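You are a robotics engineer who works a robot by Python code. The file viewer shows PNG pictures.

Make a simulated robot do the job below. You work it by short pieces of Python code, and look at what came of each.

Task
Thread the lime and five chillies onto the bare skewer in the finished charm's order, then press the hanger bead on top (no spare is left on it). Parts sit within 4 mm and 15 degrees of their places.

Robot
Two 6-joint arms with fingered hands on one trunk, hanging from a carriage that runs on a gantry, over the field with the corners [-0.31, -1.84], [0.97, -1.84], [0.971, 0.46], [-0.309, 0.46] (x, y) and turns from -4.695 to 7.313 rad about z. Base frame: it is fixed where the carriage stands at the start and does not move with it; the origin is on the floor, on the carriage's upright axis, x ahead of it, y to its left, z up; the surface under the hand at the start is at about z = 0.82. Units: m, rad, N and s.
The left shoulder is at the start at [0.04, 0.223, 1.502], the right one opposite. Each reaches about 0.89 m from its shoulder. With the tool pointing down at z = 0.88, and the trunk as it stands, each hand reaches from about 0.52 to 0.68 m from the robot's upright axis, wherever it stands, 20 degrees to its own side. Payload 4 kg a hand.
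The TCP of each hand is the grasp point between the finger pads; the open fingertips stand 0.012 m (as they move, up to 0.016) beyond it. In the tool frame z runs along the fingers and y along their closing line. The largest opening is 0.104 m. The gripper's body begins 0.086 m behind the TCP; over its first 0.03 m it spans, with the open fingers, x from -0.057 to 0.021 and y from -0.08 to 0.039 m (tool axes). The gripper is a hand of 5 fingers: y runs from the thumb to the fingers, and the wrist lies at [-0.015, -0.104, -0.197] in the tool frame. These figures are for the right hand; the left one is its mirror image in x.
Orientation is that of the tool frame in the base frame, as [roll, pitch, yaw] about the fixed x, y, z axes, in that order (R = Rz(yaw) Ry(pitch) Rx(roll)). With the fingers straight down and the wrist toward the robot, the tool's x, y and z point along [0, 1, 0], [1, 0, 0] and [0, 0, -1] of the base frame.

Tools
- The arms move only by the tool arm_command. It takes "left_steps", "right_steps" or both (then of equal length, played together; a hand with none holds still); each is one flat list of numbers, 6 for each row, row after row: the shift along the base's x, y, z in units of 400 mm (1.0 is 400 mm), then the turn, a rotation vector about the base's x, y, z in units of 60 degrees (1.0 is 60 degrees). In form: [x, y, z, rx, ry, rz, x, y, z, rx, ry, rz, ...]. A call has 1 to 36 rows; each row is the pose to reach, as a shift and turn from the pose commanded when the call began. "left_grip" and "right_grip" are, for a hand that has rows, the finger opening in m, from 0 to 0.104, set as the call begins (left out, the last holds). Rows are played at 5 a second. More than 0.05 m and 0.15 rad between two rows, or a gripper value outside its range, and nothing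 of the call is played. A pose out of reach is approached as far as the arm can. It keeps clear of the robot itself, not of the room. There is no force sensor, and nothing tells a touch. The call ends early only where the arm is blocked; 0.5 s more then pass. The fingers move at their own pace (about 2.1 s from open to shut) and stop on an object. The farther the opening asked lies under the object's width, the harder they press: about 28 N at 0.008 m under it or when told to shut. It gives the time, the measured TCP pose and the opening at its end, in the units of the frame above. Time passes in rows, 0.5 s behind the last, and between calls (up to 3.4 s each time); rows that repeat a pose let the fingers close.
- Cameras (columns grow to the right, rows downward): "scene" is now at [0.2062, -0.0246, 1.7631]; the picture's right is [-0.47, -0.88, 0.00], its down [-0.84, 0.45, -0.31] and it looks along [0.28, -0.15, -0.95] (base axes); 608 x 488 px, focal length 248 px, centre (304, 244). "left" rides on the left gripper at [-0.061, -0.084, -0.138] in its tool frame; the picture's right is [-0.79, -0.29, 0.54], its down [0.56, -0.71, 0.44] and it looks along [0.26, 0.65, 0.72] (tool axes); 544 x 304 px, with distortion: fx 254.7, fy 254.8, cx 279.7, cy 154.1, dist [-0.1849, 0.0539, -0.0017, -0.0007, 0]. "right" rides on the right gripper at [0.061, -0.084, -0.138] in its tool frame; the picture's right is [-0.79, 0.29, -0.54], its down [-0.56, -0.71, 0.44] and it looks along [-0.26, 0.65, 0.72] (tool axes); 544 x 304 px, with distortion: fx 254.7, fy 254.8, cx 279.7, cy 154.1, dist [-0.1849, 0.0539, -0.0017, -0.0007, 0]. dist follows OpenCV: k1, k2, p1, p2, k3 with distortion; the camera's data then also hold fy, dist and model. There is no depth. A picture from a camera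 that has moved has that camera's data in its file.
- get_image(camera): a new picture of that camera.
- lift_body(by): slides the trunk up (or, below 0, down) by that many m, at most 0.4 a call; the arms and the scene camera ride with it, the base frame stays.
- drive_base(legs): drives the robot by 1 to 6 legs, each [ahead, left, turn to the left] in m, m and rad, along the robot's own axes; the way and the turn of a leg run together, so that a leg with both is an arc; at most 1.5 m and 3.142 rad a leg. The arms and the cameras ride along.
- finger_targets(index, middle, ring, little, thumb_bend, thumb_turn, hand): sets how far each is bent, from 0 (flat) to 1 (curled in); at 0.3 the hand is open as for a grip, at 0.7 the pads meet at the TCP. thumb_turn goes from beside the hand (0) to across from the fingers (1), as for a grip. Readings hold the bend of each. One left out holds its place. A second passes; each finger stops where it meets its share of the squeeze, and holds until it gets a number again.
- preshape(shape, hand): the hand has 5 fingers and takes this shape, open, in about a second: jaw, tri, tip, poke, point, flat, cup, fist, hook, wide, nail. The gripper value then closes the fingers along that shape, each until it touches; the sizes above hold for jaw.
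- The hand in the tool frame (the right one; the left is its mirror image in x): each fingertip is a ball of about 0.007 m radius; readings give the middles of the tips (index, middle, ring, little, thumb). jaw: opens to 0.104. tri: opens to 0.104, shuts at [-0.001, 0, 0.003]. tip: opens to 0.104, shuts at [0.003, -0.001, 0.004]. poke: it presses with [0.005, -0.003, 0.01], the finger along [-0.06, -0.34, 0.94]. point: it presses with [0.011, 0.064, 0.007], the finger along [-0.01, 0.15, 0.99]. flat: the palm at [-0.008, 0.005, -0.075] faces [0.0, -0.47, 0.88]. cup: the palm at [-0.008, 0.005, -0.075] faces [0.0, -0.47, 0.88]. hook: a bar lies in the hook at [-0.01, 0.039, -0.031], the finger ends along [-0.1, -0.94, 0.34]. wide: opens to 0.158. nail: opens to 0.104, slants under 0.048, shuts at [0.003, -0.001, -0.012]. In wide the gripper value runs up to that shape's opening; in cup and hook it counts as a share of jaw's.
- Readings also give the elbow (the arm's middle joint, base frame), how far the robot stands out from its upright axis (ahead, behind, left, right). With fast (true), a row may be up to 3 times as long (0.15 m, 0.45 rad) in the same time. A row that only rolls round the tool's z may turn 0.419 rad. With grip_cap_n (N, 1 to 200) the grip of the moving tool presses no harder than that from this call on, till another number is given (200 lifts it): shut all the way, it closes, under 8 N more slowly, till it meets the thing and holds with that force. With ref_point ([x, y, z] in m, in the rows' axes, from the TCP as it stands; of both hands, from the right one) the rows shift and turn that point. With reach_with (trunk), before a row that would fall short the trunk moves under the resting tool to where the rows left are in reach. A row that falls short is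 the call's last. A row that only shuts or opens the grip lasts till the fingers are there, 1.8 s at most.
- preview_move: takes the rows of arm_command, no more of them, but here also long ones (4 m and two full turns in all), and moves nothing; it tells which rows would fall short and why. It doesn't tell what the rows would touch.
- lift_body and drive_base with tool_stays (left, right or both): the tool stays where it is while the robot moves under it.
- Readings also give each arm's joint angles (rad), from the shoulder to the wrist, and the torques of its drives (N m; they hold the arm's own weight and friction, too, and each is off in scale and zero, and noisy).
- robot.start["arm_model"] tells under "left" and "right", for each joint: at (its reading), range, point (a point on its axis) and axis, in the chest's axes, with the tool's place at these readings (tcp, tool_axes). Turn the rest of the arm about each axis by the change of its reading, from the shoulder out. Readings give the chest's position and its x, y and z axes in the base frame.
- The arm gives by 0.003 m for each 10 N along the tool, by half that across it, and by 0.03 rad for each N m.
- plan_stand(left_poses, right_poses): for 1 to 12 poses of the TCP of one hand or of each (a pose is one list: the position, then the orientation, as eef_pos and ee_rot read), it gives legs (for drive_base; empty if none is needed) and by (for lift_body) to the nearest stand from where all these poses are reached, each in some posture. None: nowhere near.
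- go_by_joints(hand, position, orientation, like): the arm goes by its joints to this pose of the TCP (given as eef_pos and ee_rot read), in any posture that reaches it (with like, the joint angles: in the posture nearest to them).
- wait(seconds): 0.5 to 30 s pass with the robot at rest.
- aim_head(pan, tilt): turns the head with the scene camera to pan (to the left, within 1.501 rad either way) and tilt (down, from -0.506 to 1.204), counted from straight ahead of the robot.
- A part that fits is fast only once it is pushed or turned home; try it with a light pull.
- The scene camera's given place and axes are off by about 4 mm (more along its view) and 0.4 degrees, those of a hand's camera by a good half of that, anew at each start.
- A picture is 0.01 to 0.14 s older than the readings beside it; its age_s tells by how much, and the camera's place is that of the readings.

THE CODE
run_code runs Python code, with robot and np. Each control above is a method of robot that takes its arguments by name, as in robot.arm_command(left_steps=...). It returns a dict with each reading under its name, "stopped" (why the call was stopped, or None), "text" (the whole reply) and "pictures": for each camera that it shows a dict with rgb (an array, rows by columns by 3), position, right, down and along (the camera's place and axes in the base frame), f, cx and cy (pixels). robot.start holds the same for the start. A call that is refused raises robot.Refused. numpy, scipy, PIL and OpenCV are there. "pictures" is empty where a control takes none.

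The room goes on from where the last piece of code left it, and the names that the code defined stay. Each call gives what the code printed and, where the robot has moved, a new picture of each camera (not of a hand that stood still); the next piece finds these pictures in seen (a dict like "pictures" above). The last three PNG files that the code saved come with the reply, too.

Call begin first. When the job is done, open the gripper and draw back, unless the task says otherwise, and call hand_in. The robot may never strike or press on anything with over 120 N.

Request:
begin()

```text
The code runs in /workdir/runs/start0.
t: 0.0
left_eef_pos: [0.6101, 0.1843, 1.0389]
left_ee_rot: [3.139, -0.001, 1.57]
left_width: 0.1035
left_shape: jaw
left_bend: [0.3, 0.3, 0.3, 0.3, 0.3, 0.98]
left_fingertips: [[-0.0113, 0.0585, 0.0033], [0.0104, 0.0586, 0.0039], [0.0315, 0.0582, -0.0003], [0.0549, 0.0548, -0.0186], [-0.0004, -0.0585, 0.0012]]
left_joint angles: [0.387, -0.202, 0.0, 1.381, -0.216, -1.126, 0.042]
left_joint torques: [14.48, -3.56, -0.17, 8.08, -0.81, 0.71, 0.05]
left_elbow: [0.1948, 0.1544, 1.1976]
right_eef_pos: [0.56, -0.271, 1.0761]
right_ee_rot: [3.141, -0.001, 1.57]
right_width: 0.104
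right_shape: jaw
right_bend: [0.3, 0.3, 0.3, 0.3, 0.3, 0.98]
right_fingertips: [[0.0113, 0.0576, 0.0028], [-0.0099, 0.0585, 0.0045], [-0.0307, 0.0592, -0.0003], [-0.055, 0.0548, -0.0179], [-0.0003, -0.0585, 0.0015]]
right_joint angles: [0.269, 0.002, 0.0, 1.712, 0.002, -1.335, 0.0]
right_joint torques: [13.26, 0.52, -0.55, 7.66, -0.82, 0.61, 0.02]
right_elbow: [0.163, -0.2197, 1.1766]
trunk travel left (down, up): [-0.675, 0.125]
robot x, y, heading: [-0.0022, -0.0001, 0.004]
stands out: [0.686, 0.094, 0.288, 0.333]
chest position: [-0.0001, -0.0002, 1.5013]
chest axes: [[1.0, 0.0, 0.0], [0.0, 1.0, 0.0], [0.0, 0.0, 1.0]]
head pan, tilt: [-0.49, 1.253]
at 0 s; pictures: scene, right, left
```

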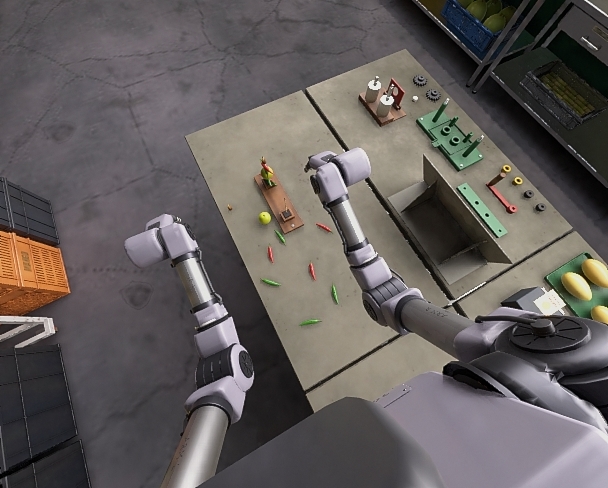

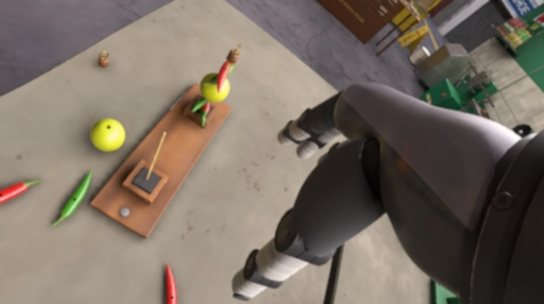

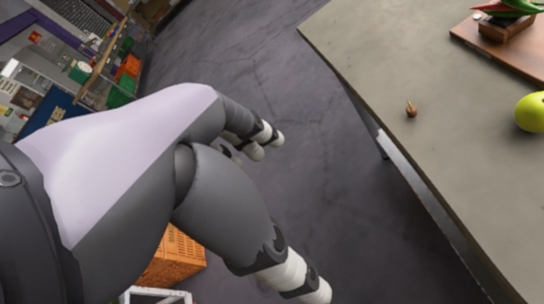

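```python
import numpy as np, cv2
from PIL import Image
print(robot.start.keys())
print(robot.start['arm_model'])
P=robot.start['pictures']
for k,v in P.items():
    print(k,{a:b for a,b in v.items() if a!='rgb'})
def crop(p,x0,y0,x1,y1,s,name):
    im=Image.fromarray(p['rgb'][y0:y1,x0:x1]).resize(((x1-x0)*s,(y1-y0)*s),Image.BICUBIC); im.save(name)
crop(P['scene'],200,130,380,350,5,'a.png')
crop(P['right'],0,20,280,304,4,'b.png')
crop(P['left'],344,0,544,160,4,'c.png')
```

```text
dict_keys(['stopped', 'text', 't', 'left_eef_pos', 'left_ee_rot', 'left_width', 'left_shape', 'left_bend', 'left_fingertips', 'left_joint angles', 'left_joint torques', 'left_elbow', 'right_eef_pos', 'right_ee_rot', 'right_width', 'right_shape', 'right_bend', 'right_fingertips', 'right_joint angles', 'right_joint torques', 'right_elbow', 'trunk travel left (down, up)', 'robot x, y, heading', 'stands out', 'chest position', 'chest axes', 'head pan, tilt', 'pictures', 'arm_model'])
{'left': {'at': [0.38781, -0.20176, 0.0, 1.38056, -0.21642, -1.12521, 0.04189], 'range': [[-1.15192, 2.96706], [-0.40143, 2.56563], [0.0, 0.0], [0.03491, 2.51327], [-2.86234, 2.86234], [-2.00713, 2.00713], [-3.00197, 3.00197]], 'point': [[0.04, 0.1524, 0.0], [0.04, 0.223, 0.0], [0.0782, 0.2023, -0.0936], [0.1955, 0.154, -0.3007], [0.298, 0.1443, -0.31], [0.5057, 0.1988, -0.2665], [0.5389, 0.1989, -0.3104]], 'axis': [[0.0, -1.0, 0.0], [0.9258, 0.0, 0.3781], [0.0, 0.0, 0.0], [-0.0758, -0.9797, 0.1856], [-0.9791, 0.0379, -0.1998], [-0.0335, -0.9991, -0.0254], [-0.603, -0.0001, 0.7978]], 'slides': [False, False, False, False, False, False, False], 'tcp': [0.6104, 0.1839, -0.4636], 'tool_axes': [[0.0001, 1.0, 0.0002], [1.0, -0.0001, 0.0014], [0.0014, 0.0002, -1.0]]}, 'right': {'at': [0.26913, 0.00087, 0.0, 1.71269, 0.00087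, -1.33605, 0.00017], 'range': [[-1.15192, 2.96706], [-0.40143, 2.56563], [0.0, 0.0], [0.03491, 2.51327], [-2.86234, 2.86234], [-2.00713, 2.00713], [-3.00197, 3.00197]], 'point': [[0.04, -0.1523, 0.0], [0.04, -0.223, 0.0], [0.0674, -0.2231, -0.0995], [0.1607, -0.2233, -0.3237], [0.2634, -0.2233, -0.3119], [0.4559, -0.2859, -0.228], [0.489, -0.2859, -0.2719]], 'axis': [[0.0, -1.0, 0.0], [-0.964, 0.0, -0.2659], [0.0, 0.0, 0.0], [-0.0003, -1.0, 0.0009], [0.9167, 0.0001, 0.3995], [0.0001, -1.0, 0.0001], [0.6019, 0.0, -0.7986]], 'slides': [False, False, False, False, False, False, False], 'tcp': [0.5604, -0.2709, -0.4253], 'tool_axes': [[0.0, 1.0, 0.0], [1.0, 0.0, 0.0001], [0.0001, 0.0, -1.0]]}}
scene {'position': array([ 0.2062, -0.0246,  1.7631]), 'right': array([-0.4709, -0.8822,  0.    ]), 'down': array([-0.8378,  0.4473, -0.313 ]), 'along': array([ 0.2761, -0.1474, -0.9498]), 'f': 247.5, 'cx': 304.0, 'cy': 244.0, 'age_s': 0.016}
right {'position': array([ 0.477 , -0.2116,  1.2148]), 'right': array([ 0.2889, -0.7883,  0.5434]), 'down': array([-0.7061, -0.5586, -0.435 ]), 'along': array([ 0.6464, -0.258 , -0.718 ]), 'f': 254.7, 'cx': 279.7, 'cy': 154.1, 'fy': 254.8, 'dist': array([-0.1849,  0.0539, -0.0017, -0.0007,  0.    ]), 'model': 'radial', 'age_s': 0.046}
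left {'position': array([0.5257, 0.1244, 1.1762]), 'right': array([-0.2866, -0.789 , -0.5433]), 'down': array([-0.7054,  0.5576, -0.4376]), 'along': array([ 0.6483,  0.2578, -0.7164]), 'f': 254.7, 'cx': 279.7, 'cy': 154.1, 'fy': 254.8, 'dist': array([-0.1849,  0.0539, -0.0017, -0.0007,  0.    ]), 'model': 'radial', 'age_s': 0.017}
at 0 s; pictures: a.png, b.png, c.png
```

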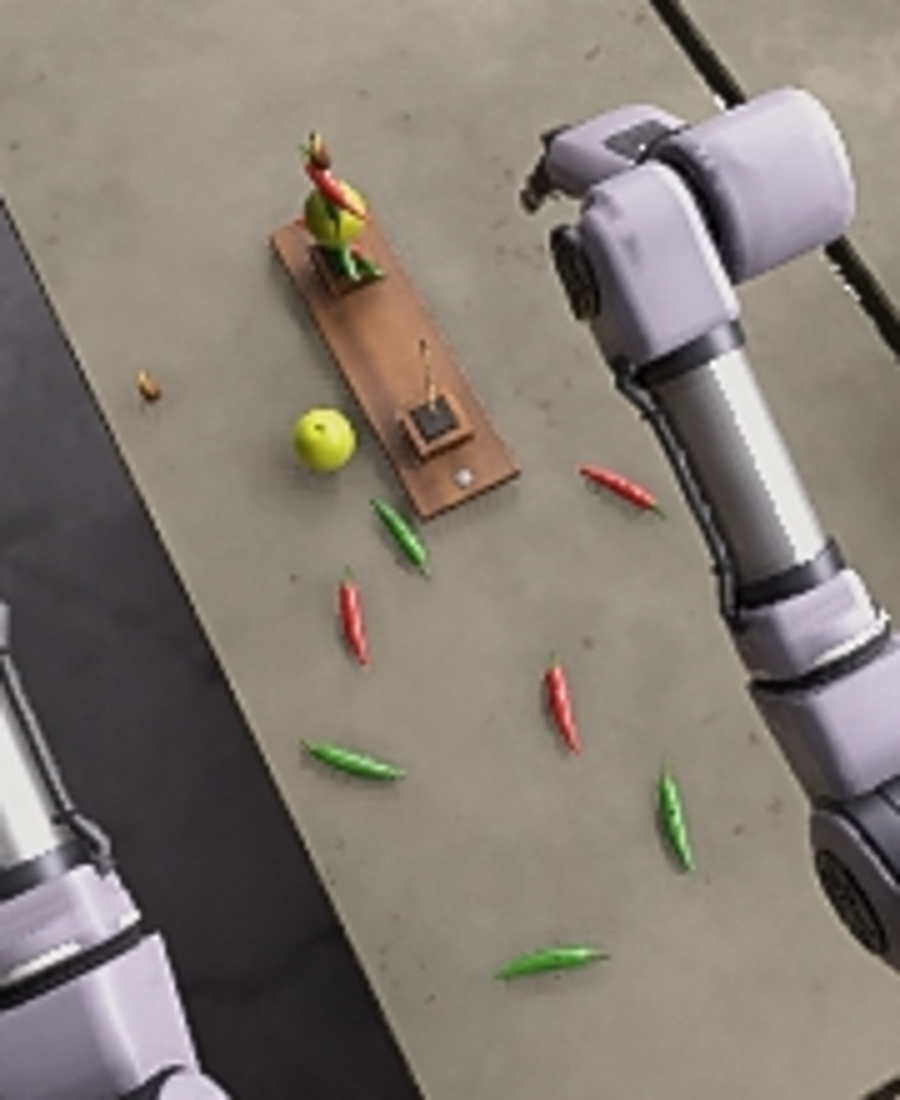

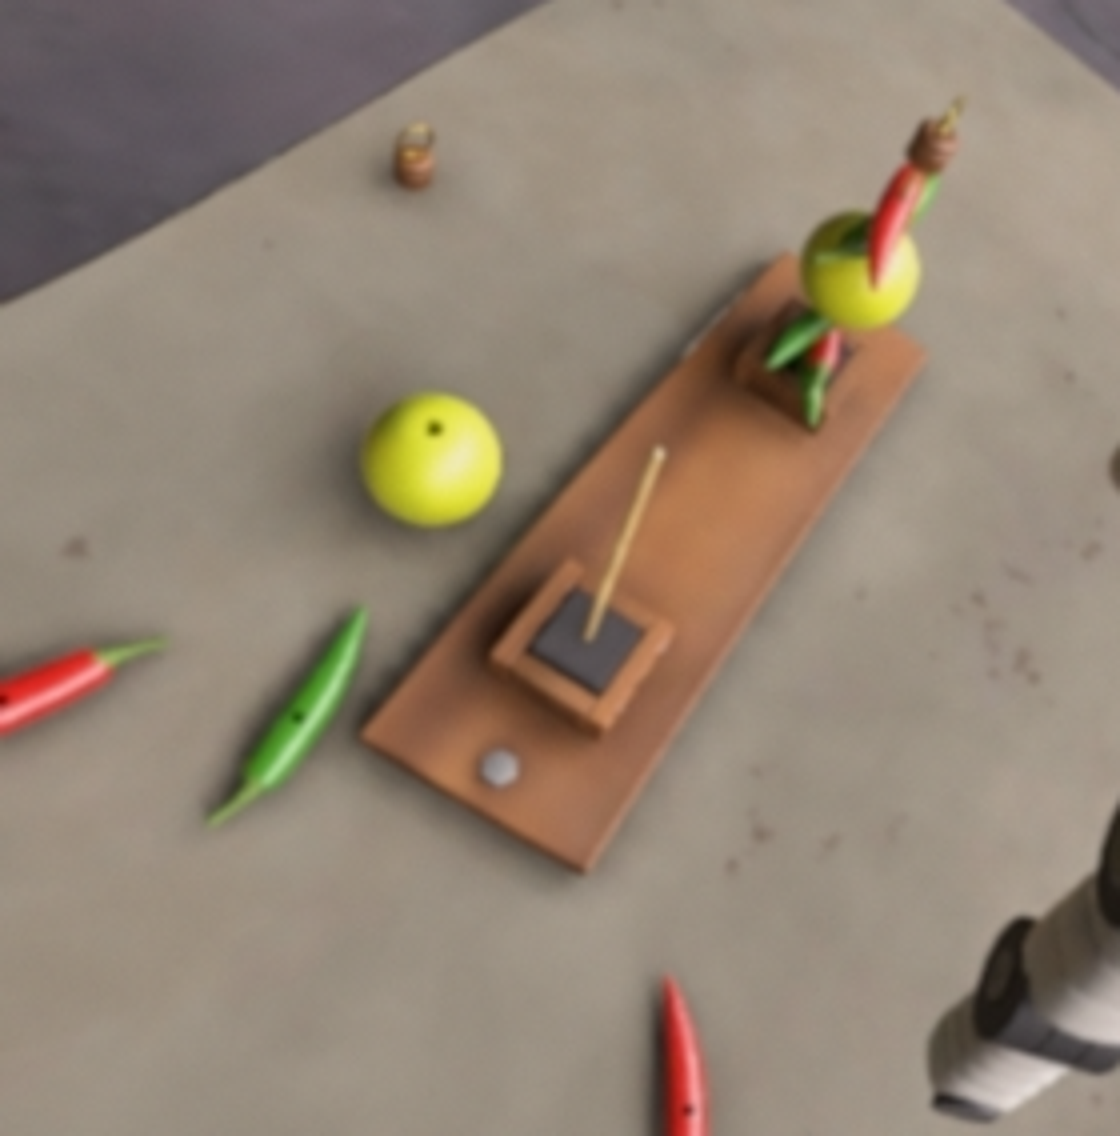

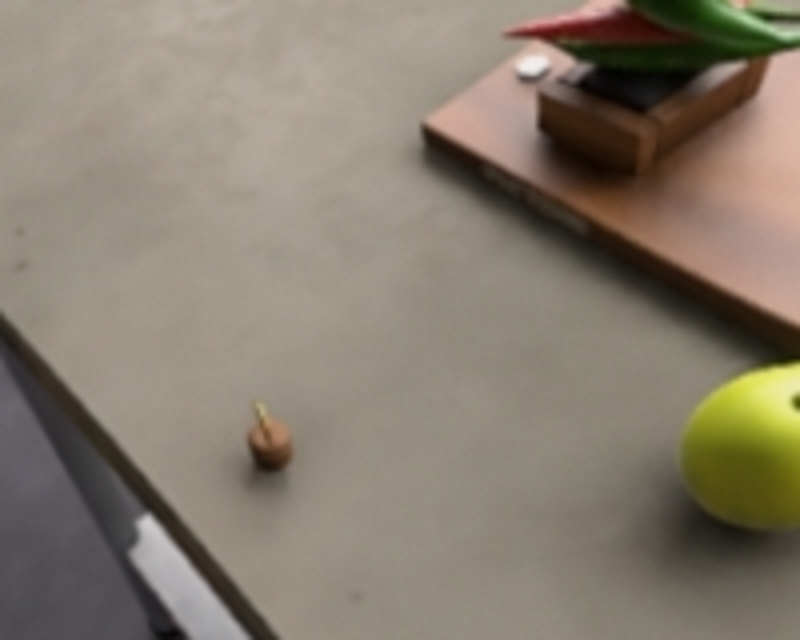

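```python
from scipy.spatial.transform import Rotation as Rot
from scipy.optimize import least_squares
np.set_printoptions(precision=4,suppress=True,linewidth=150)
def Kd(p):
    K=np.array([[p['f'],0,p['cx']],[0,p.get('fy',p['f']),p['cy']],[0,0,1.]])
    d=np.array(p.get('dist',np.zeros(5)),float)
    return K,d
def camR(p):
    M=np.stack([p['right'],p['down'],p['along']],1)
    U,S,Vt=np.linalg.svd(M); return U@Vt
def ray(p,u,v):
    K,d=Kd(p)
    xy=cv2.undistortPointsIter(np.array([[[u,v]]],float),K,d,None,None,(cv2.TERM_CRITERIA_COUNT|cv2.TERM_CRITERIA_EPS,100,1e-9))[0,0]
    r=camR(p)@np.array([xy[0],xy[1],1]); return np.array(p['position']),r/np.linalg.norm(r)
def onz(p,u,v,z):
    o,r=ray(p,u,v); return o+r*(z-o[2])/r[2]
def proj(p,X):
    K,d=Kd(p); X=np.atleast_2d(X)
    Xc=(X-p['position'])@camR(p)
    uv,_=cv2.projectPoints(Xc.astype(float),np.zeros(3),np.zeros(3),K,d)
    return uv[:,0].squeeze()
def tri(obs):
    A=np.zeros((3,3));b=np.zeros(3)
    rs=[ray(*o) for o in obs]
    for o,r in rs:
        M=np.eye(3)-np.outer(r,r);A+=M;b+=M@o
    X=np.linalg.solve(A,b)
    return X,np.array([np.linalg.norm(np.cross(X-o,r)) for o,r in rs])
S=P['scene'];Rr=P['right'];L=P['left']
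def sc(x,y): return (200+x/5,130+y/5)
def rc(x,y): return (x/4,20+y/4)
def lc(x,y): return (344+x/4,y/4)
print('bead',tri([(S,*sc(150,390)),(Rr,*rc(413,168)),(L,*lc(270,445))]))
print('lime',tri([(S,*sc(325,440)),(Rr,*rc(432,459))]))
print('tip',tri([(S,*sc(423,342)),(Rr,*rc(660,452))]))
print('base',tri([(S,*sc(433,418)),(Rr,*rc(590,638))]))
print('ref lime',tri([(S,*sc(335,215)),(Rr,*rc(860,270))]))
print('ref bead',tri([(S,*sc(319,155)),(Rr,*rc(933,145))]))
print('corner',tri([(S,*sc(425,518)),(Rr,*rc(362,737))]))
print('corner',tri([(S,*sc(518,470)),(Rr,*rc(585,868))]))
print('g1',tri([(S,*sc(405,537)),(Rr,*rc(297,716))]))
for n,xy in dict(g1=(405,537),r1=(620,487),r2=(352,620),r3=(561,705),g2=(355,762),g3=(673,820),g4=(548,960)).items():
    print(n,onz(S,*sc(*xy),0.83))
for uv in [(185,135),(303,90),(405,48),(313,410),(572,230)]:
    print(uv,onz(S,*uv,0.82))
```

```text
bead (array([0.7617, 0.0241, 0.8251]), array([0.0054, 0.0022, 0.005 ]))
lime (array([ 0.6521, -0.081 ,  0.8301]), array([0.0002, 0.0002]))
tip (array([ 0.6267, -0.169 ,  0.9655]), array([0.0024, 0.0024]))
base (array([ 0.6302, -0.1693,  0.8239]), array([0.0007, 0.0007]))
ref lime (array([ 0.7958, -0.17  ,  0.9014]), array([0.0017, 0.0017]))
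ref bead (array([ 0.7981, -0.1694,  0.9752]), array([0.0013, 0.0013]))
corner (array([ 0.5568, -0.1248,  0.8151]), array([0.0011, 0.0011]))
corner (array([ 0.5594, -0.2135,  0.8111]), array([0.0021, 0.0021]))
g1 (array([ 0.5512, -0.1029,  0.8126]), array([0.0005, 0.0005]))
g1 [ 0.5454 -0.1013  0.83  ]
r1 [ 0.5018 -0.2744  0.83  ]
r2 [ 0.5031 -0.0339  0.83  ]
r3 [ 0.3666 -0.1458  0.83  ]
g2 [0.4015 0.0124 0.83  ]
g3 [ 0.251  -0.1776  0.83  ]
g4 [ 0.2075 -0.0481  0.83  ]
(185, 135) [1.2185 0.0681 0.82  ]
(303, 90) [ 1.2047 -0.5519  0.82  ]
(405, 48) [ 1.2105 -1.1823  0.82  ]
(313, 410) [-0.0402  0.0734  0.82  ]
(572, 230) [ 0.0176 -1.1659  0.82  ]
at 0 s; pictures: none, as the robot has not moved
```

```python
AM=robot.start['arm_model']
last=dict(robot.start)
def Rof(e): return Rot.from_euler('xyz',e).as_matrix()
def eul(R): return Rot.from_matrix(R).as_euler('xyz')
def pose(h,r=None):
    r=r or last
    return np.array(r[h+'_eef_pos'],float),Rof(r[h+'_ee_rot'])
def rv(v): return Rot.from_rotvec(np.array(v,float)).as_matrix()
def Rz(d): return rv([0,0,np.radians(d)])
def Ry(d): return rv([0,np.radians(d),0])
def Rx(d): return rv([np.radians(d),0,0])
R0=np.array([[0,1,0],[1,0,0],[0,0,-1.]]).T
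def fk(h,q,full=False):
    m=AM[h];R=np.eye(3);t=np.zeros(3);pts=[]
    for i in range(7):
        a=np.array(m['axis'][i]);p=np.array(m['point'][i])
        pts.append(R@p+t)
        if np.linalg.norm(a)<.5: continue
        Ri=rv(a/np.linalg.norm(a)*(q[i]-m['at'][i]))
        t=t+R@(p-Ri@p);R=R@Ri
    out=(R@np.array(m['tcp'])+t,R@np.array(m['tool_axes']).T)
    return out+(np.array(pts),) if full else out
def chest(r=None):
    r=r or last
    return np.array(r['chest position']),np.array(r['chest axes']).T
IDX=[0,1,3,4,5,6]
def ik(h,p,R,q0=None,ch=None):
    c,C=ch or chest()
    pl=C.T@(p-c);Rl=C.T@R
    q0=np.array(q0 if q0 is not None else last[h+'_joint angles'],float)
    rg=np.array(AM[h]['range'])[IDX]
    def f(x):
        q=np.zeros(7);q[IDX]=x;a,b=fk(h,q)
        return np.r_[a-pl,0.2*Rot.from_matrix(b@Rl.T).as_rotvec()]
    s=least_squares(f,np.clip(q0[IDX],rg[:,0]+1e-3,rg[:,1]-1e-3),bounds=(rg[:,0],rg[:,1]),max_nfev=60)
    q=np.zeros(7);q[IDX]=s.x
    return q,np.linalg.norm(s.fun),np.min(np.minimum(s.x-rg[:,0],rg[:,1]-s.x))
cmd={h:pose(h) for h in('left','right')}
LOG=[]
def upd(r):
    global last
    last={**last,**r}
    if r.get('stopped'): print('STOPPED:',r['stopped'])
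    return r
def sync():
    for h in('left','right'): cmd[h]=pose(h)
def rows_for(h,wps,step=0.03,rstep=0.12,hold=0):
    p0,Q0=cmd[h];rows=[];pa,Qa=p0,Q0
    for pb,Qb in wps:
        pb=np.array(pb,float);Qb=Qa if Qb is None else Qb
        w=Rot.from_matrix(Qb@Qa.T).as_rotvec()
        n=max(1,int(np.ceil(max(np.linalg.norm(pb-pa)/step,np.linalg.norm(w)/rstep)-1e-6)))
        for i in range(1,n+1):
            rows.append((pa+(pb-pa)*i/n,rv(w*i/n)@Qa))
        pa,Qa=pb,Qb
    rows+= [rows[-1]]*hold
    return rows
def flat(h,rows):
    p0,Q0=cmd[h]
    return [float(x) for p,Q in rows for x in np.r_[(p-p0)/0.4,Rot.from_matrix(Q@Q0.T).as_rotvec()/np.radians(60)]]
def path(h,wps,grip=None,step=0.03,rstep=0.12,hold=0,verbose=True,**kw):
    rows=rows_for(h,wps,step,rstep,hold)
    while rows:
        ch,rows=rows[:36],rows[36:]
        a={h+'_steps':flat(h,ch)}
        if grip is not None: a[h+'_grip']=float(grip)
        r=upd(robot.arm_command(**a,**kw))
        cmd[h]=ch[-1]
        p,Q=pose(h);e=p-cmd[h][0];er=Rot.from_matrix(Q@cmd[h][1].T).as_rotvec()
        if r.get('stopped') or np.linalg.norm(e)>0.01:
            print('SHORT',r['text'][:600]);cmd[h]=pose(h);break
    if verbose: print(h,'at',p,'err mm',(e*1000).round(1),'rot err deg',np.degrees(er).round(2),'w',r[h+'_width'])
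    return r
def move(h,p,Q=None,**kw): return path(h,[(p,Q)],**kw)
def rel(h,d,**kw): return move(h,cmd[h][0]+np.array(d,float),None,**kw)
def prev(h,wps):
    rows=rows_for(h,wps,0.05,0.15)
    return robot.preview_move(**{h+'_steps':flat(h,rows[:36])})['text']
def snap(c,tag=''):
    r=upd(robot.get_image(camera=c));p=r['pictures'][c]
    p=dict(p);p['cam']=c;p['tag']=tag
    if c!='scene': p['tool']=pose(c)
    LOG.append(p);return p
CAMT={}
for h in('left','right'):
    p,Q=pose(h);pp=P[h]
    CAMT[h]=(Q.T@(pp['position']-p),Q.T@camR(pp));print(h,CAMT[h])
def lookpose(h,cam,target,uv,Qpref):
    # tool pose with camera at cam and target at pixel uv, closest to Qpref
    t,Rc=CAMT[h];pp=dict(P[h]);o,r=ray(pp,*uv);dt=Rc@(camR(pp).T@r)
    a=Qpref@dt;b=np.array(target)-np.array(cam);b/=np.linalg.norm(b)
    ax=np.cross(a,b);Q=rv(ax/np.linalg.norm(ax)*np.arctan2(np.linalg.norm(ax),a@b))@Qpref
    return np.array(cam)-Q@t,Q
r=robot.get_image(camera='right');print(r['text']);print(r.keys())
for h in ('left','right'):
    a,b=fk(h,last[h+'_joint angles']);print(a+chest()[0]-pose(h)[0])
p,Q=lookpose('left',[0.70,0.06,0.98],[0.797,-0.17,0.9],(380,150),Rz(-30)@Ry(-30)@R0)
print(p,Q,ik('left',p,Q))
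print(prev('left',[(p,Q)]))
```

```text
left (array([-0.0598, -0.084 , -0.1376]), array([[-0.7898,  0.5566,  0.2576],
       [-0.2874, -0.707 ,  0.6462],
       [ 0.5418,  0.4364,  0.7184]]))
right (array([ 0.0595, -0.083 , -0.1387]), array([[-0.7875, -0.5596, -0.2582],
       [ 0.2898, -0.706 ,  0.6462],
       [-0.544 ,  0.434 ,  0.7181]]))
taken
dict_keys(['stopped', 'text', 'taken', 'pictures'])
[-0.0003 -0.0008 -0.0016]
[ 0.0004 -0.0005 -0.0003]
[ 0.8195 -0.0464  0.9171] [[ 0.8279  0.5293  0.1855]
 [ 0.5079 -0.5675 -0.6481]
 [-0.2378  0.6307 -0.7387]] (array([ 0.8515, -0.1816,  0.    ,  0.3585,  1.3439, -0.4914, -1.5809]), np.float64(0.1619517917026275), np.float64(0.21986488565196255))
left hand would fall short: row 4, 5, 6, 7, 8 (row 4: the arm is stretched; short by 0.006 m and 0.017 rad; no clear posture reaches the last pose from here; with reach_with the robot looks for a place from which the rows are in reach)
left fingertips at the last pose, as now bent (base frame): [[0.842, -0.087, 0.954], [0.86, -0.078, 0.948], [0.877, -0.065, 0.946], [0.891, -0.038, 0.951], [0.789, -0.015, 0.878]]
at 0 s; pictures: scene
```

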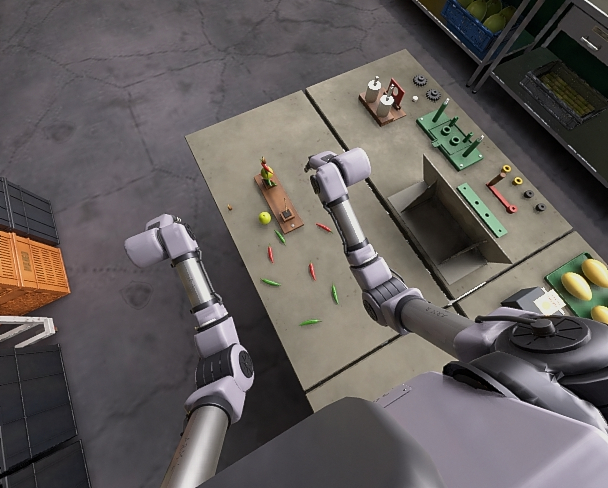

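```python
for sh in ['tip','tri','nail']:
    r=upd(robot.preshape(shape=sh,hand='right'))
    print(sh,r['right_width'],r['right_bend'],r['right_fingertips'])
    for g in (0.04,0.012):
        r=move('right',*cmd['right'],grip=g,hold=8,verbose=False)
        print('  ',g,r['right_width'],r['right_bend'],r['right_fingertips'])
    p=snap('right',sh);Image.fromarray(p['rgb']).resize((1088,608),Image.BICUBIC).save(sh+'.png')
print(r['text'])
```

```text
tip 0.0993 [0.32, 0.9, 0.92, 0.92, 0.3, 0.98] [[0.0115, 0.0574, 0.0025], [-0.0093, -0.0043, -0.0415], [-0.0262, -0.0067, -0.0503], [-0.0428, -0.0109, -0.0546], [-0.0003, -0.0585, 0.0015]]
   0.04 0.0417 [0.55, 0.93, 0.95, 0.96, 0.54, 1.0] [[0.0078, 0.0266, 0.0032], [-0.01, -0.0037, -0.0474], [-0.026, -0.0072, -0.0549], [-0.0423, -0.0093, -0.061], [0.0009, -0.0276, 0.0028]]
   0.012 0.0093 [0.66, 0.93, 0.95, 0.96, 0.67, 1.0] [[0.0072, 0.012, 0.0038], [-0.01, -0.0037, -0.0474], [-0.0269, -0.0072, -0.0555], [-0.0425, -0.0099, -0.0622], [0.0, -0.0149, 0.0031]]
tri 0.0993 [0.31, 0.34, 0.95, 0.96, 0.3, 0.98] [[0.0117, 0.0566, 0.0024], [-0.01, 0.0541, 0.0035], [-0.0269, -0.0072, -0.0555], [-0.0425, -0.0099, -0.0622], [0.0, -0.0579, 0.0016]]
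   0.04 0.0398 [0.55, 0.55, 0.95, 0.96, 0.54, 1.0] [[0.0077, 0.0265, 0.0039], [-0.0099, 0.0274, 0.004], [-0.0262, -0.0073, -0.0547], [-0.0425, -0.0099, -0.0622], [0.0005, -0.0279, 0.0027]]
   0.012 0.0129 [0.65, 0.65, 0.95, 0.96, 0.65, 1.0] [[0.0062, 0.0136, 0.0034], [-0.0104, 0.0129, 0.0039], [-0.0262, -0.0073, -0.0547], [-0.0425, -0.0099, -0.0622], [0.0003, -0.0137, 0.0039]]
nail 0.0952 [0.31, 0.91, 0.95, 0.96, 0.34, 0.98] [[0.0108, 0.0586, 0.0033], [-0.01, -0.0051, -0.0426], [-0.0262, -0.0073, -0.0547], [-0.0425, -0.0099, -0.0622], [-0.0001, -0.058, 0.0017]]
   0.04 0.039 [0.66, 0.93, 0.95, 0.96, 0.43, 1.0] [[0.0075, 0.0254, -0.0119], [-0.0103, -0.004, -0.0473], [-0.0262, -0.0073, -0.0547], [-0.0426, -0.0099, -0.0608], [0.0018, -0.0277, -0.0134]]
   0.012 0.0107 [0.73, 0.93, 0.95, 0.96, 0.5, 1.0] [[0.0068, 0.0121, -0.0121], [-0.0103, -0.004, -0.0473], [-0.0262, -0.0073, -0.0547], [-0.0414, -0.0096, -0.0626], [0.0005, -0.0141, -0.0134]]
t: 21.1
left_eef_pos: [0.6101, 0.1843, 1.0389]
left_ee_rot: [3.139, -0.001, 1.57]
left_width: 0.1035
left_shape: jaw
left_bend: [0.3, 0.3, 0.3, 0.3, 0.3, 0.98]
left_fingertips: [[-0.0113, 0.0585, 0.0033], [0.0104, 0.0586, 0.0039], [0.0315, 0.0582, -0.0003], [0.0549, 0.0548, -0.0186], [-0.0004, -0.0585, 0.0012]]
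left_joint angles: [0.387, -0.202, 0.0, 1.381, -0.216, -1.126, 0.042]
left_joint torques: [14.75, -3.16, -0.58, 7.83, -0.73, 0.76, 0.09]
left_elbow: [0.1948, 0.1544, 1.1976]
right_eef_pos: [0.56, -0.271, 1.0761]
right_ee_rot: [3.141, -0.001, 1.57]
right_width: 0.0107
right_shape: nail
right_bend: [0.73, 0.93, 0.95, 0.96, 0.5, 1.0]
right_fingertips: [[0.0068, 0.0121, -0.0121], [-0.0103, -0.004, -0.0473], [-0.0262, -0.0073, -0.0547], [-0.0414, -0.0096, -0.0626], [0.0005, -0.0141, -0.0134]]
right_joint angles: [0.269, 0.002, 0.0, 1.712, 0.0, -1.335, 0.0]
right_joint torques: [13.2, 0.4, 0.0, 7.65, -0.96, 0.57, -0.05]
right_elbow: [0.163, -0.2197, 1.1766]
right joints allow a turn about the tool's z of: [2.269, -1.92]
trunk travel left (down, up): [-0.675, 0.125]
robot x, y, heading: [-0.0022, -0.0001, 0.004]
stands out: [0.686, 0.094, 0.288, 0.333]
chest position: [-0.0001, -0.0002, 1.5013]
chest axes: [[1.0, 0.0, 0.0], [0.0, 1.0, 0.0], [0.0, 0.0, 1.0]]
head pan, tilt: [-0.49, 1.253]
at 21 s; pictures: scene, right, tip.png, tri.png, nail.png
```

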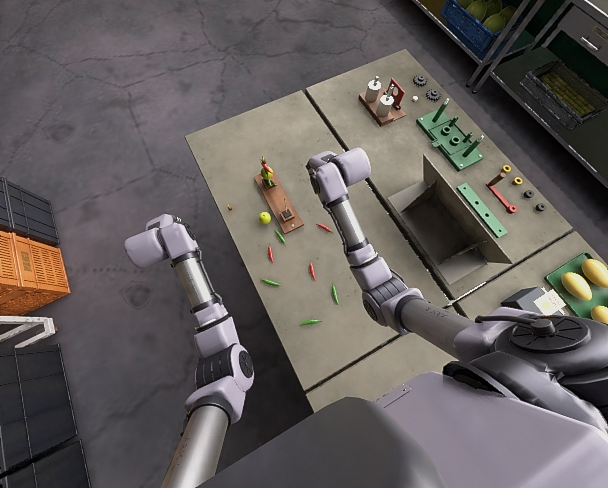

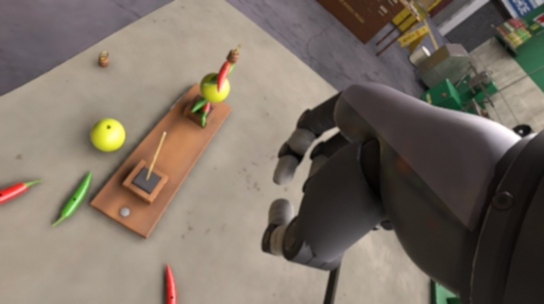

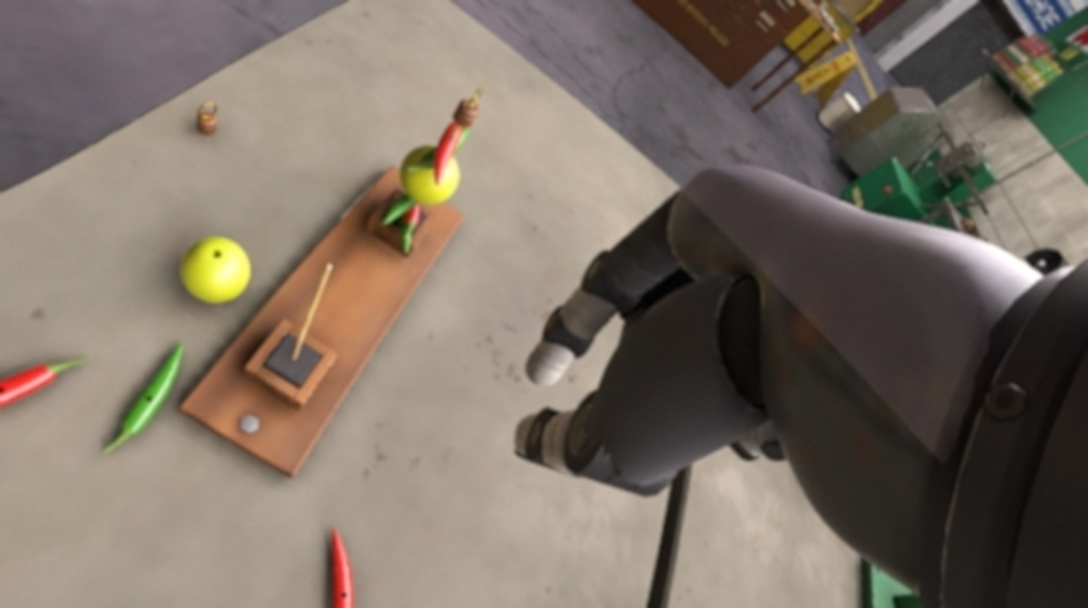

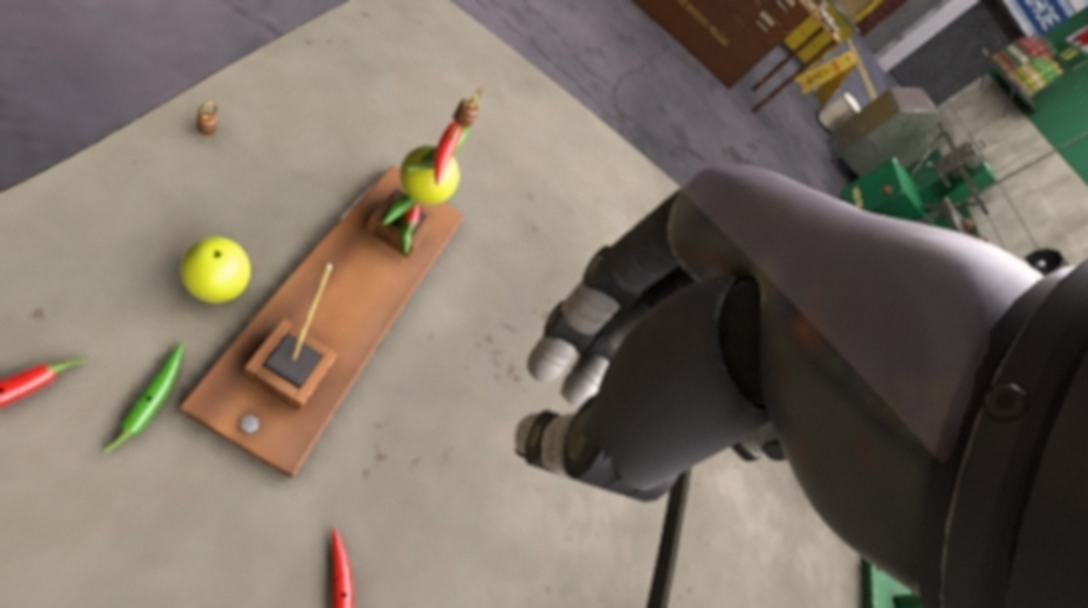

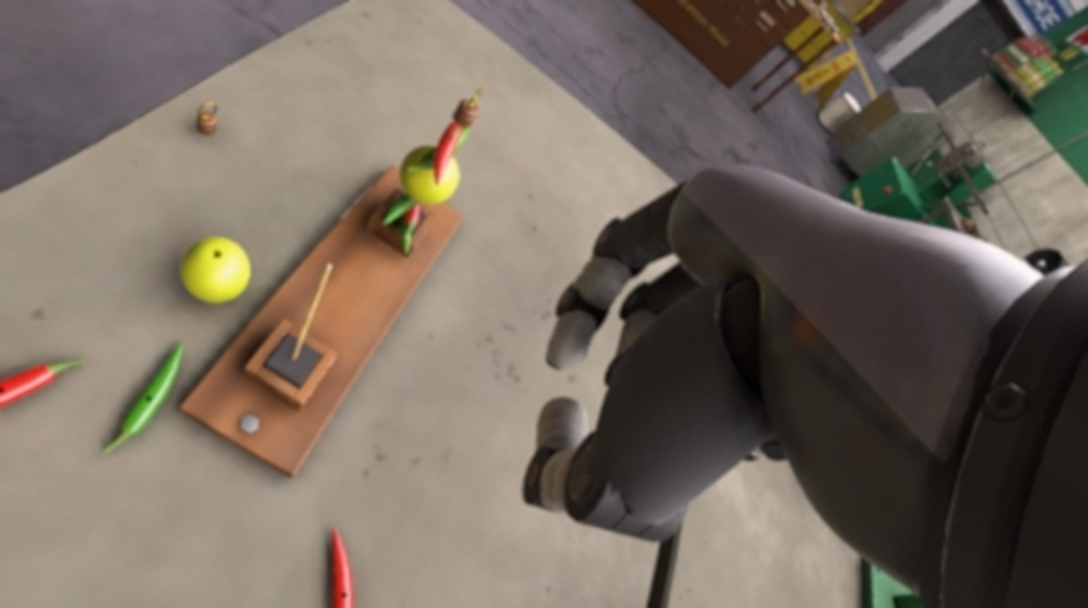

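```python
upd(robot.preshape(shape='tri',hand='right'))
move('right',*cmd['right'],grip=0.02,hold=3)
snap('right','start')
r=upd(robot.drive_base(legs=[[0.15,0,0]]));print(r['text']);sync()
snap('right','fw');snap('left','fw')
for cam,yaw,pit in [([0.70,0.08,1.0],-30,-30),([0.66,0.06,0.98],-20,-30),([0.66,0.06,0.98],-20,-45)]:
    p,Q=lookpose('left',cam,[0.797,-0.17,0.9],(420,150),Rz(yaw)@Ry(pit)@R0)
    print(p,Q,ik('left',p,Q))
```

```text
right at [ 0.56   -0.271   1.0761] err mm [0. 0. 0.] rot err deg [0. 0. 0.] w 0.0219
t: 26.1
left_eef_pos: [0.7574, 0.182, 1.0389]
left_ee_rot: [3.139, -0.001, 1.569]
left_width: 0.1035
left_shape: jaw
left_bend: [0.3, 0.3, 0.3, 0.3, 0.3, 0.98]
left_fingertips: [[-0.0113, 0.0585, 0.0033], [0.0104, 0.0586, 0.0039], [0.0315, 0.0582, -0.0003], [0.0549, 0.0548, -0.0186], [-0.0004, -0.0585, 0.0012]]
left_joint angles: [0.387, -0.202, 0.0, 1.381, -0.216, -1.126, 0.042]
left_joint torques: [14.61, -3.38, -0.58, 8.08, -0.84, 0.8, 0.05]
left_elbow: [0.3408, 0.1525, 1.202]
right_eef_pos: [0.7057, -0.272, 1.0778]
right_ee_rot: [3.141, -0.001, 1.569]
right_width: 0.0219
right_shape: tri
right_bend: [0.63, 0.62, 0.95, 0.96, 0.61, 1.0]
right_fingertips: [[0.0071, 0.0176, 0.0041], [-0.0099, 0.0179, 0.0032], [-0.0262, -0.0073, -0.0547], [-0.0414, -0.0096, -0.0626], [-0.0004, -0.0176, 0.0034]]
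right_joint angles: [0.269, 0.002, 0.0, 1.712, 0.0, -1.337, 0.0]
right_joint torques: [12.57, 0.27, -0.19, 7.83, -0.88, 0.62, 0.02]
right_elbow: [0.3073, -0.225, 1.1762]
trunk travel left (down, up): [-0.675, 0.125]
robot x, y, heading: [0.1481, 0.0016, -0.004]
stands out: [0.686, 0.094, 0.288, 0.333]
chest position: [0.1466, -0.0004, 1.5027]
chest axes: [[1.0, -0.002, 0.0001], [0.002, 1.0, 0.0], [-0.0001, 0.0, 1.0]]
head pan, tilt: [-0.49, 1.253]
[ 0.8308 -0.0115  0.9361] [[ 0.7611  0.5959  0.2561]
 [ 0.6024 -0.5031 -0.6197]
 [-0.2404  0.626  -0.7419]] (array([ 0.7513, -0.1015,  0.    ,  0.3782,  1.5442, -0.6876, -1.7072]), np.float64(0.04999749773634923), np.float64(0.2999278462697067))
[ 0.8065 -0.012   0.9259] [[ 0.6628  0.6429  0.3839]
 [ 0.7057 -0.3648 -0.6073]
 [-0.2504  0.6735 -0.6955]] (array([ 0.6727, -0.0915,  0.    ,  0.3872,  1.8059, -0.6472, -1.8947]), np.float64(0.03404525228780058), np.float64(0.30990719818024304))
[ 0.8086 -0.014   0.9353] [[ 0.7029  0.5682  0.4278]
 [ 0.6951 -0.421  -0.5828]
 [-0.1511  0.707  -0.6909]] (array([ 0.6806, -0.0907,  0.    ,  0.3864,  1.8189, -0.6797, -2.0038]), np.float64(0.03136631688586448), np.float64(0.31073482019413345))
at 26 s; pictures: scene, right, left
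```

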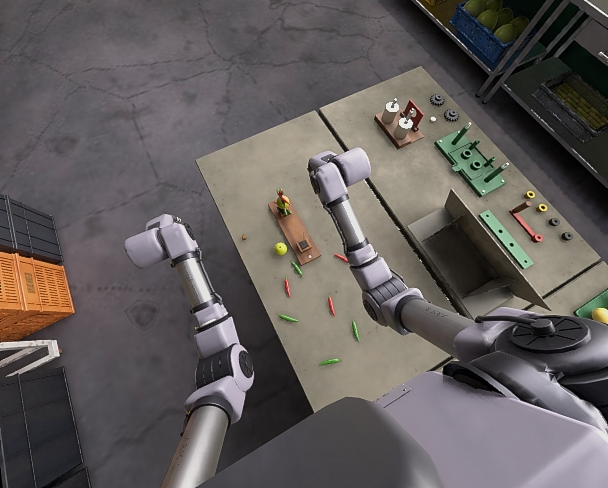

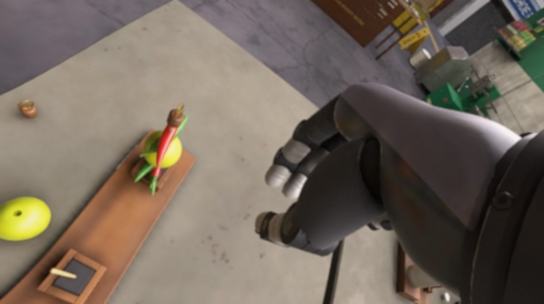

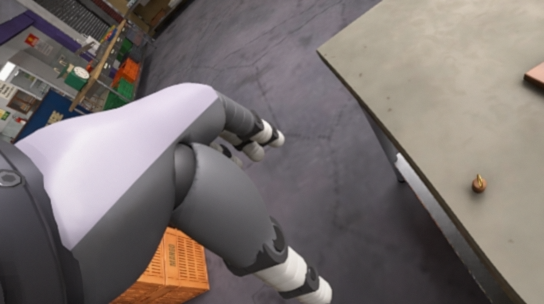

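```python
r=upd(robot.lift_body(by=-0.10,tool_stays='both'));sync();print(pose('left')[0],pose('right')[0],chest()[0],r['left_elbow'],r['right_elbow'])
upd(robot.preshape(shape='tri',hand='left'))
move('left',*cmd['left'],grip=0.02,hold=6)
p,Q=lookpose('left',[0.68,0.07,1.0],[0.797,-0.17,0.9],(420,150),Rz(-20)@Ry(-45)@R0)
print(p,Q,ik('left',p,Q))
print(prev('left',[(p,Q)]))
```

```text
[0.7586 0.1832 1.0395] [ 0.7072 -0.2721  1.0777] [0.1479 0.0008 1.4032] [0.3637, 0.1439, 1.117] [0.3459, -0.2242, 1.1013]
left at [0.7584 0.1827 1.0396] err mm [-0.2 -0.5  0.1] rot err deg [0. 0. 0.] w 0.02
[ 0.8196 -0.0119  0.942 ] [[ 0.7377  0.585   0.337 ]
 [ 0.6518 -0.4872 -0.5812]
 [-0.1758  0.6484 -0.7407]] (array([ 0.5936, -0.1274,  0.    ,  0.8813,  1.2711, -0.7987, -1.3206]), np.float64(5.687829971009758e-10), np.float64(0.27403615189843))
left hand would fall short: row 1, 2, 3, 4, 5, 6, 7, 8 (row 1: the arm would meet the robot's body; short by 0.005 m and 0.017 rad; another posture of the arm reaches the last pose; with reach_with the robot looks for a place from which the rows are in reach)
left fingertips at the last pose, as now bent (base frame): [[0.825, -0.028, 0.95], [0.837, -0.017, 0.947], [0.815, 0.04, 0.973], [0.823, 0.056, 0.973], [0.809, -0.006, 0.927]]
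at 32 s; pictures: scene, left
```

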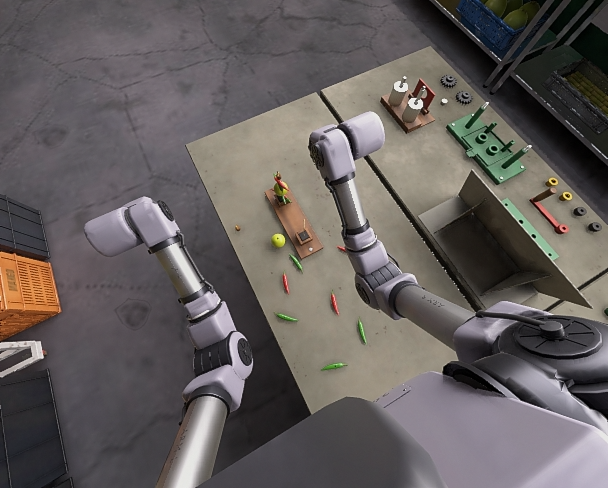

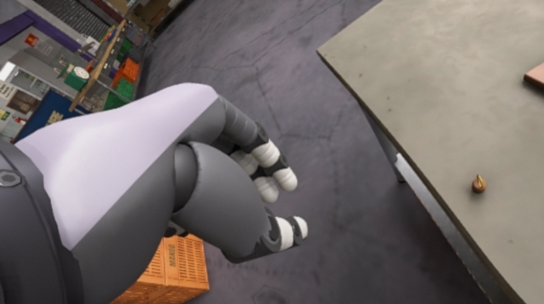

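```python
def check(h,wps,pr=True,step=0.04,rstep=0.15):
    q=np.array(last[h+'_joint angles']);out=[]
    for p_,Q_ in rows_for(h,wps,step,rstep):
        q,e,m=ik(h,p_,Q_,q);out.append(np.r_[q[IDX],e,m])
    out=np.array(out)
    if pr: print(out.round(2))
    return out
wps=[([0.80,0.2,1.02],Q),([0.8,0.03,0.95],Q)]
check('left',wps);print(prev('left',wps))
```

```text
[[ 0.44 -0.18  1.63 -0.07 -1.35 -0.07  0.    0.22]
 [ 0.41 -0.11  1.66  0.11 -1.29 -0.14  0.    0.29]
 [ 0.38 -0.04  1.67  0.3  -1.22 -0.21  0.    0.37]
 [ 0.37  0.04  1.66  0.51 -1.14 -0.31  0.    0.44]
 [ 0.37  0.12  1.61  0.73 -1.07 -0.43  0.    0.52]
 [ 0.38  0.18  1.54  0.97 -1.01 -0.6   0.    0.59]
 [ 0.42  0.24  1.43  1.22 -1.   -0.8   0.    0.64]
 [ 0.48  0.28  1.27  1.47 -1.04 -1.04  0.    0.69]
 [ 0.46  0.21  1.27  1.4  -1.01 -1.05  0.    0.61]
 [ 0.46  0.13  1.26  1.34 -0.98 -1.07  0.    0.54]
 [ 0.46  0.06  1.22  1.29 -0.95 -1.1   0.    0.46]
 [ 0.46 -0.    1.17  1.26 -0.92 -1.14  0.    0.4 ]
 [ 0.48 -0.07  1.1   1.23 -0.87 -1.2   0.    0.33]]
every row is in reach
left fingertips at the last pose, as now bent (base frame): [[0.805, 0.014, 0.958], [0.818, 0.025, 0.955], [0.796, 0.082, 0.981], [0.803, 0.098, 0.981], [0.789, 0.036, 0.935]]
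at 32 s; pictures: scene
```

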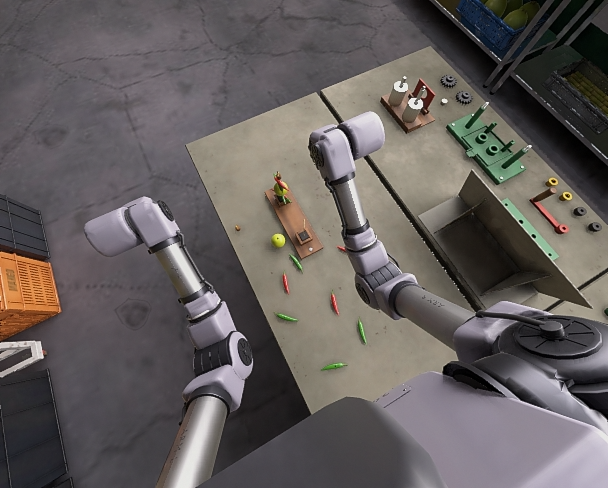

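```python
path('left',wps)
def zoom(p,X,half=60,s=6,name=None,marks=()):
    u,v=proj(p,X) if len(X)==3 else X
    x0=int(round(u))-half;y0=int(round(v))-half
    im=Image.fromarray(p['rgb']).crop((x0,y0,x0+2*half,y0+2*half)).resize((2*half*s,2*half*s),Image.BICUBIC)
    a=np.array(im)
    for m in marks:
        uu,vv=proj(p,m) if len(m)==3 else m
        cv2.drawMarker(a,(int(round((uu-x0+.5)*s-.5)),int(round((vv-y0+.5)*s-.5))),(0,255,255),cv2.MARKER_CROSS,9,1)
    if name: Image.fromarray(a).save(name);print(name,'x0,y0,s',x0,y0,s)
    return a
pl=snap('left','side1')
zoom(pl,[0.797,-0.17,0.9],90,6,'a.png')
```

```text
left at [0.8018 0.0284 0.949 ] err mm [ 1.8 -1.6 -1. ] rot err deg [-0.07  0.12 -0.21] w 0.02
a.png x0,y0,s 326 52 6
at 36 s; pictures: scene, left, a.png
```

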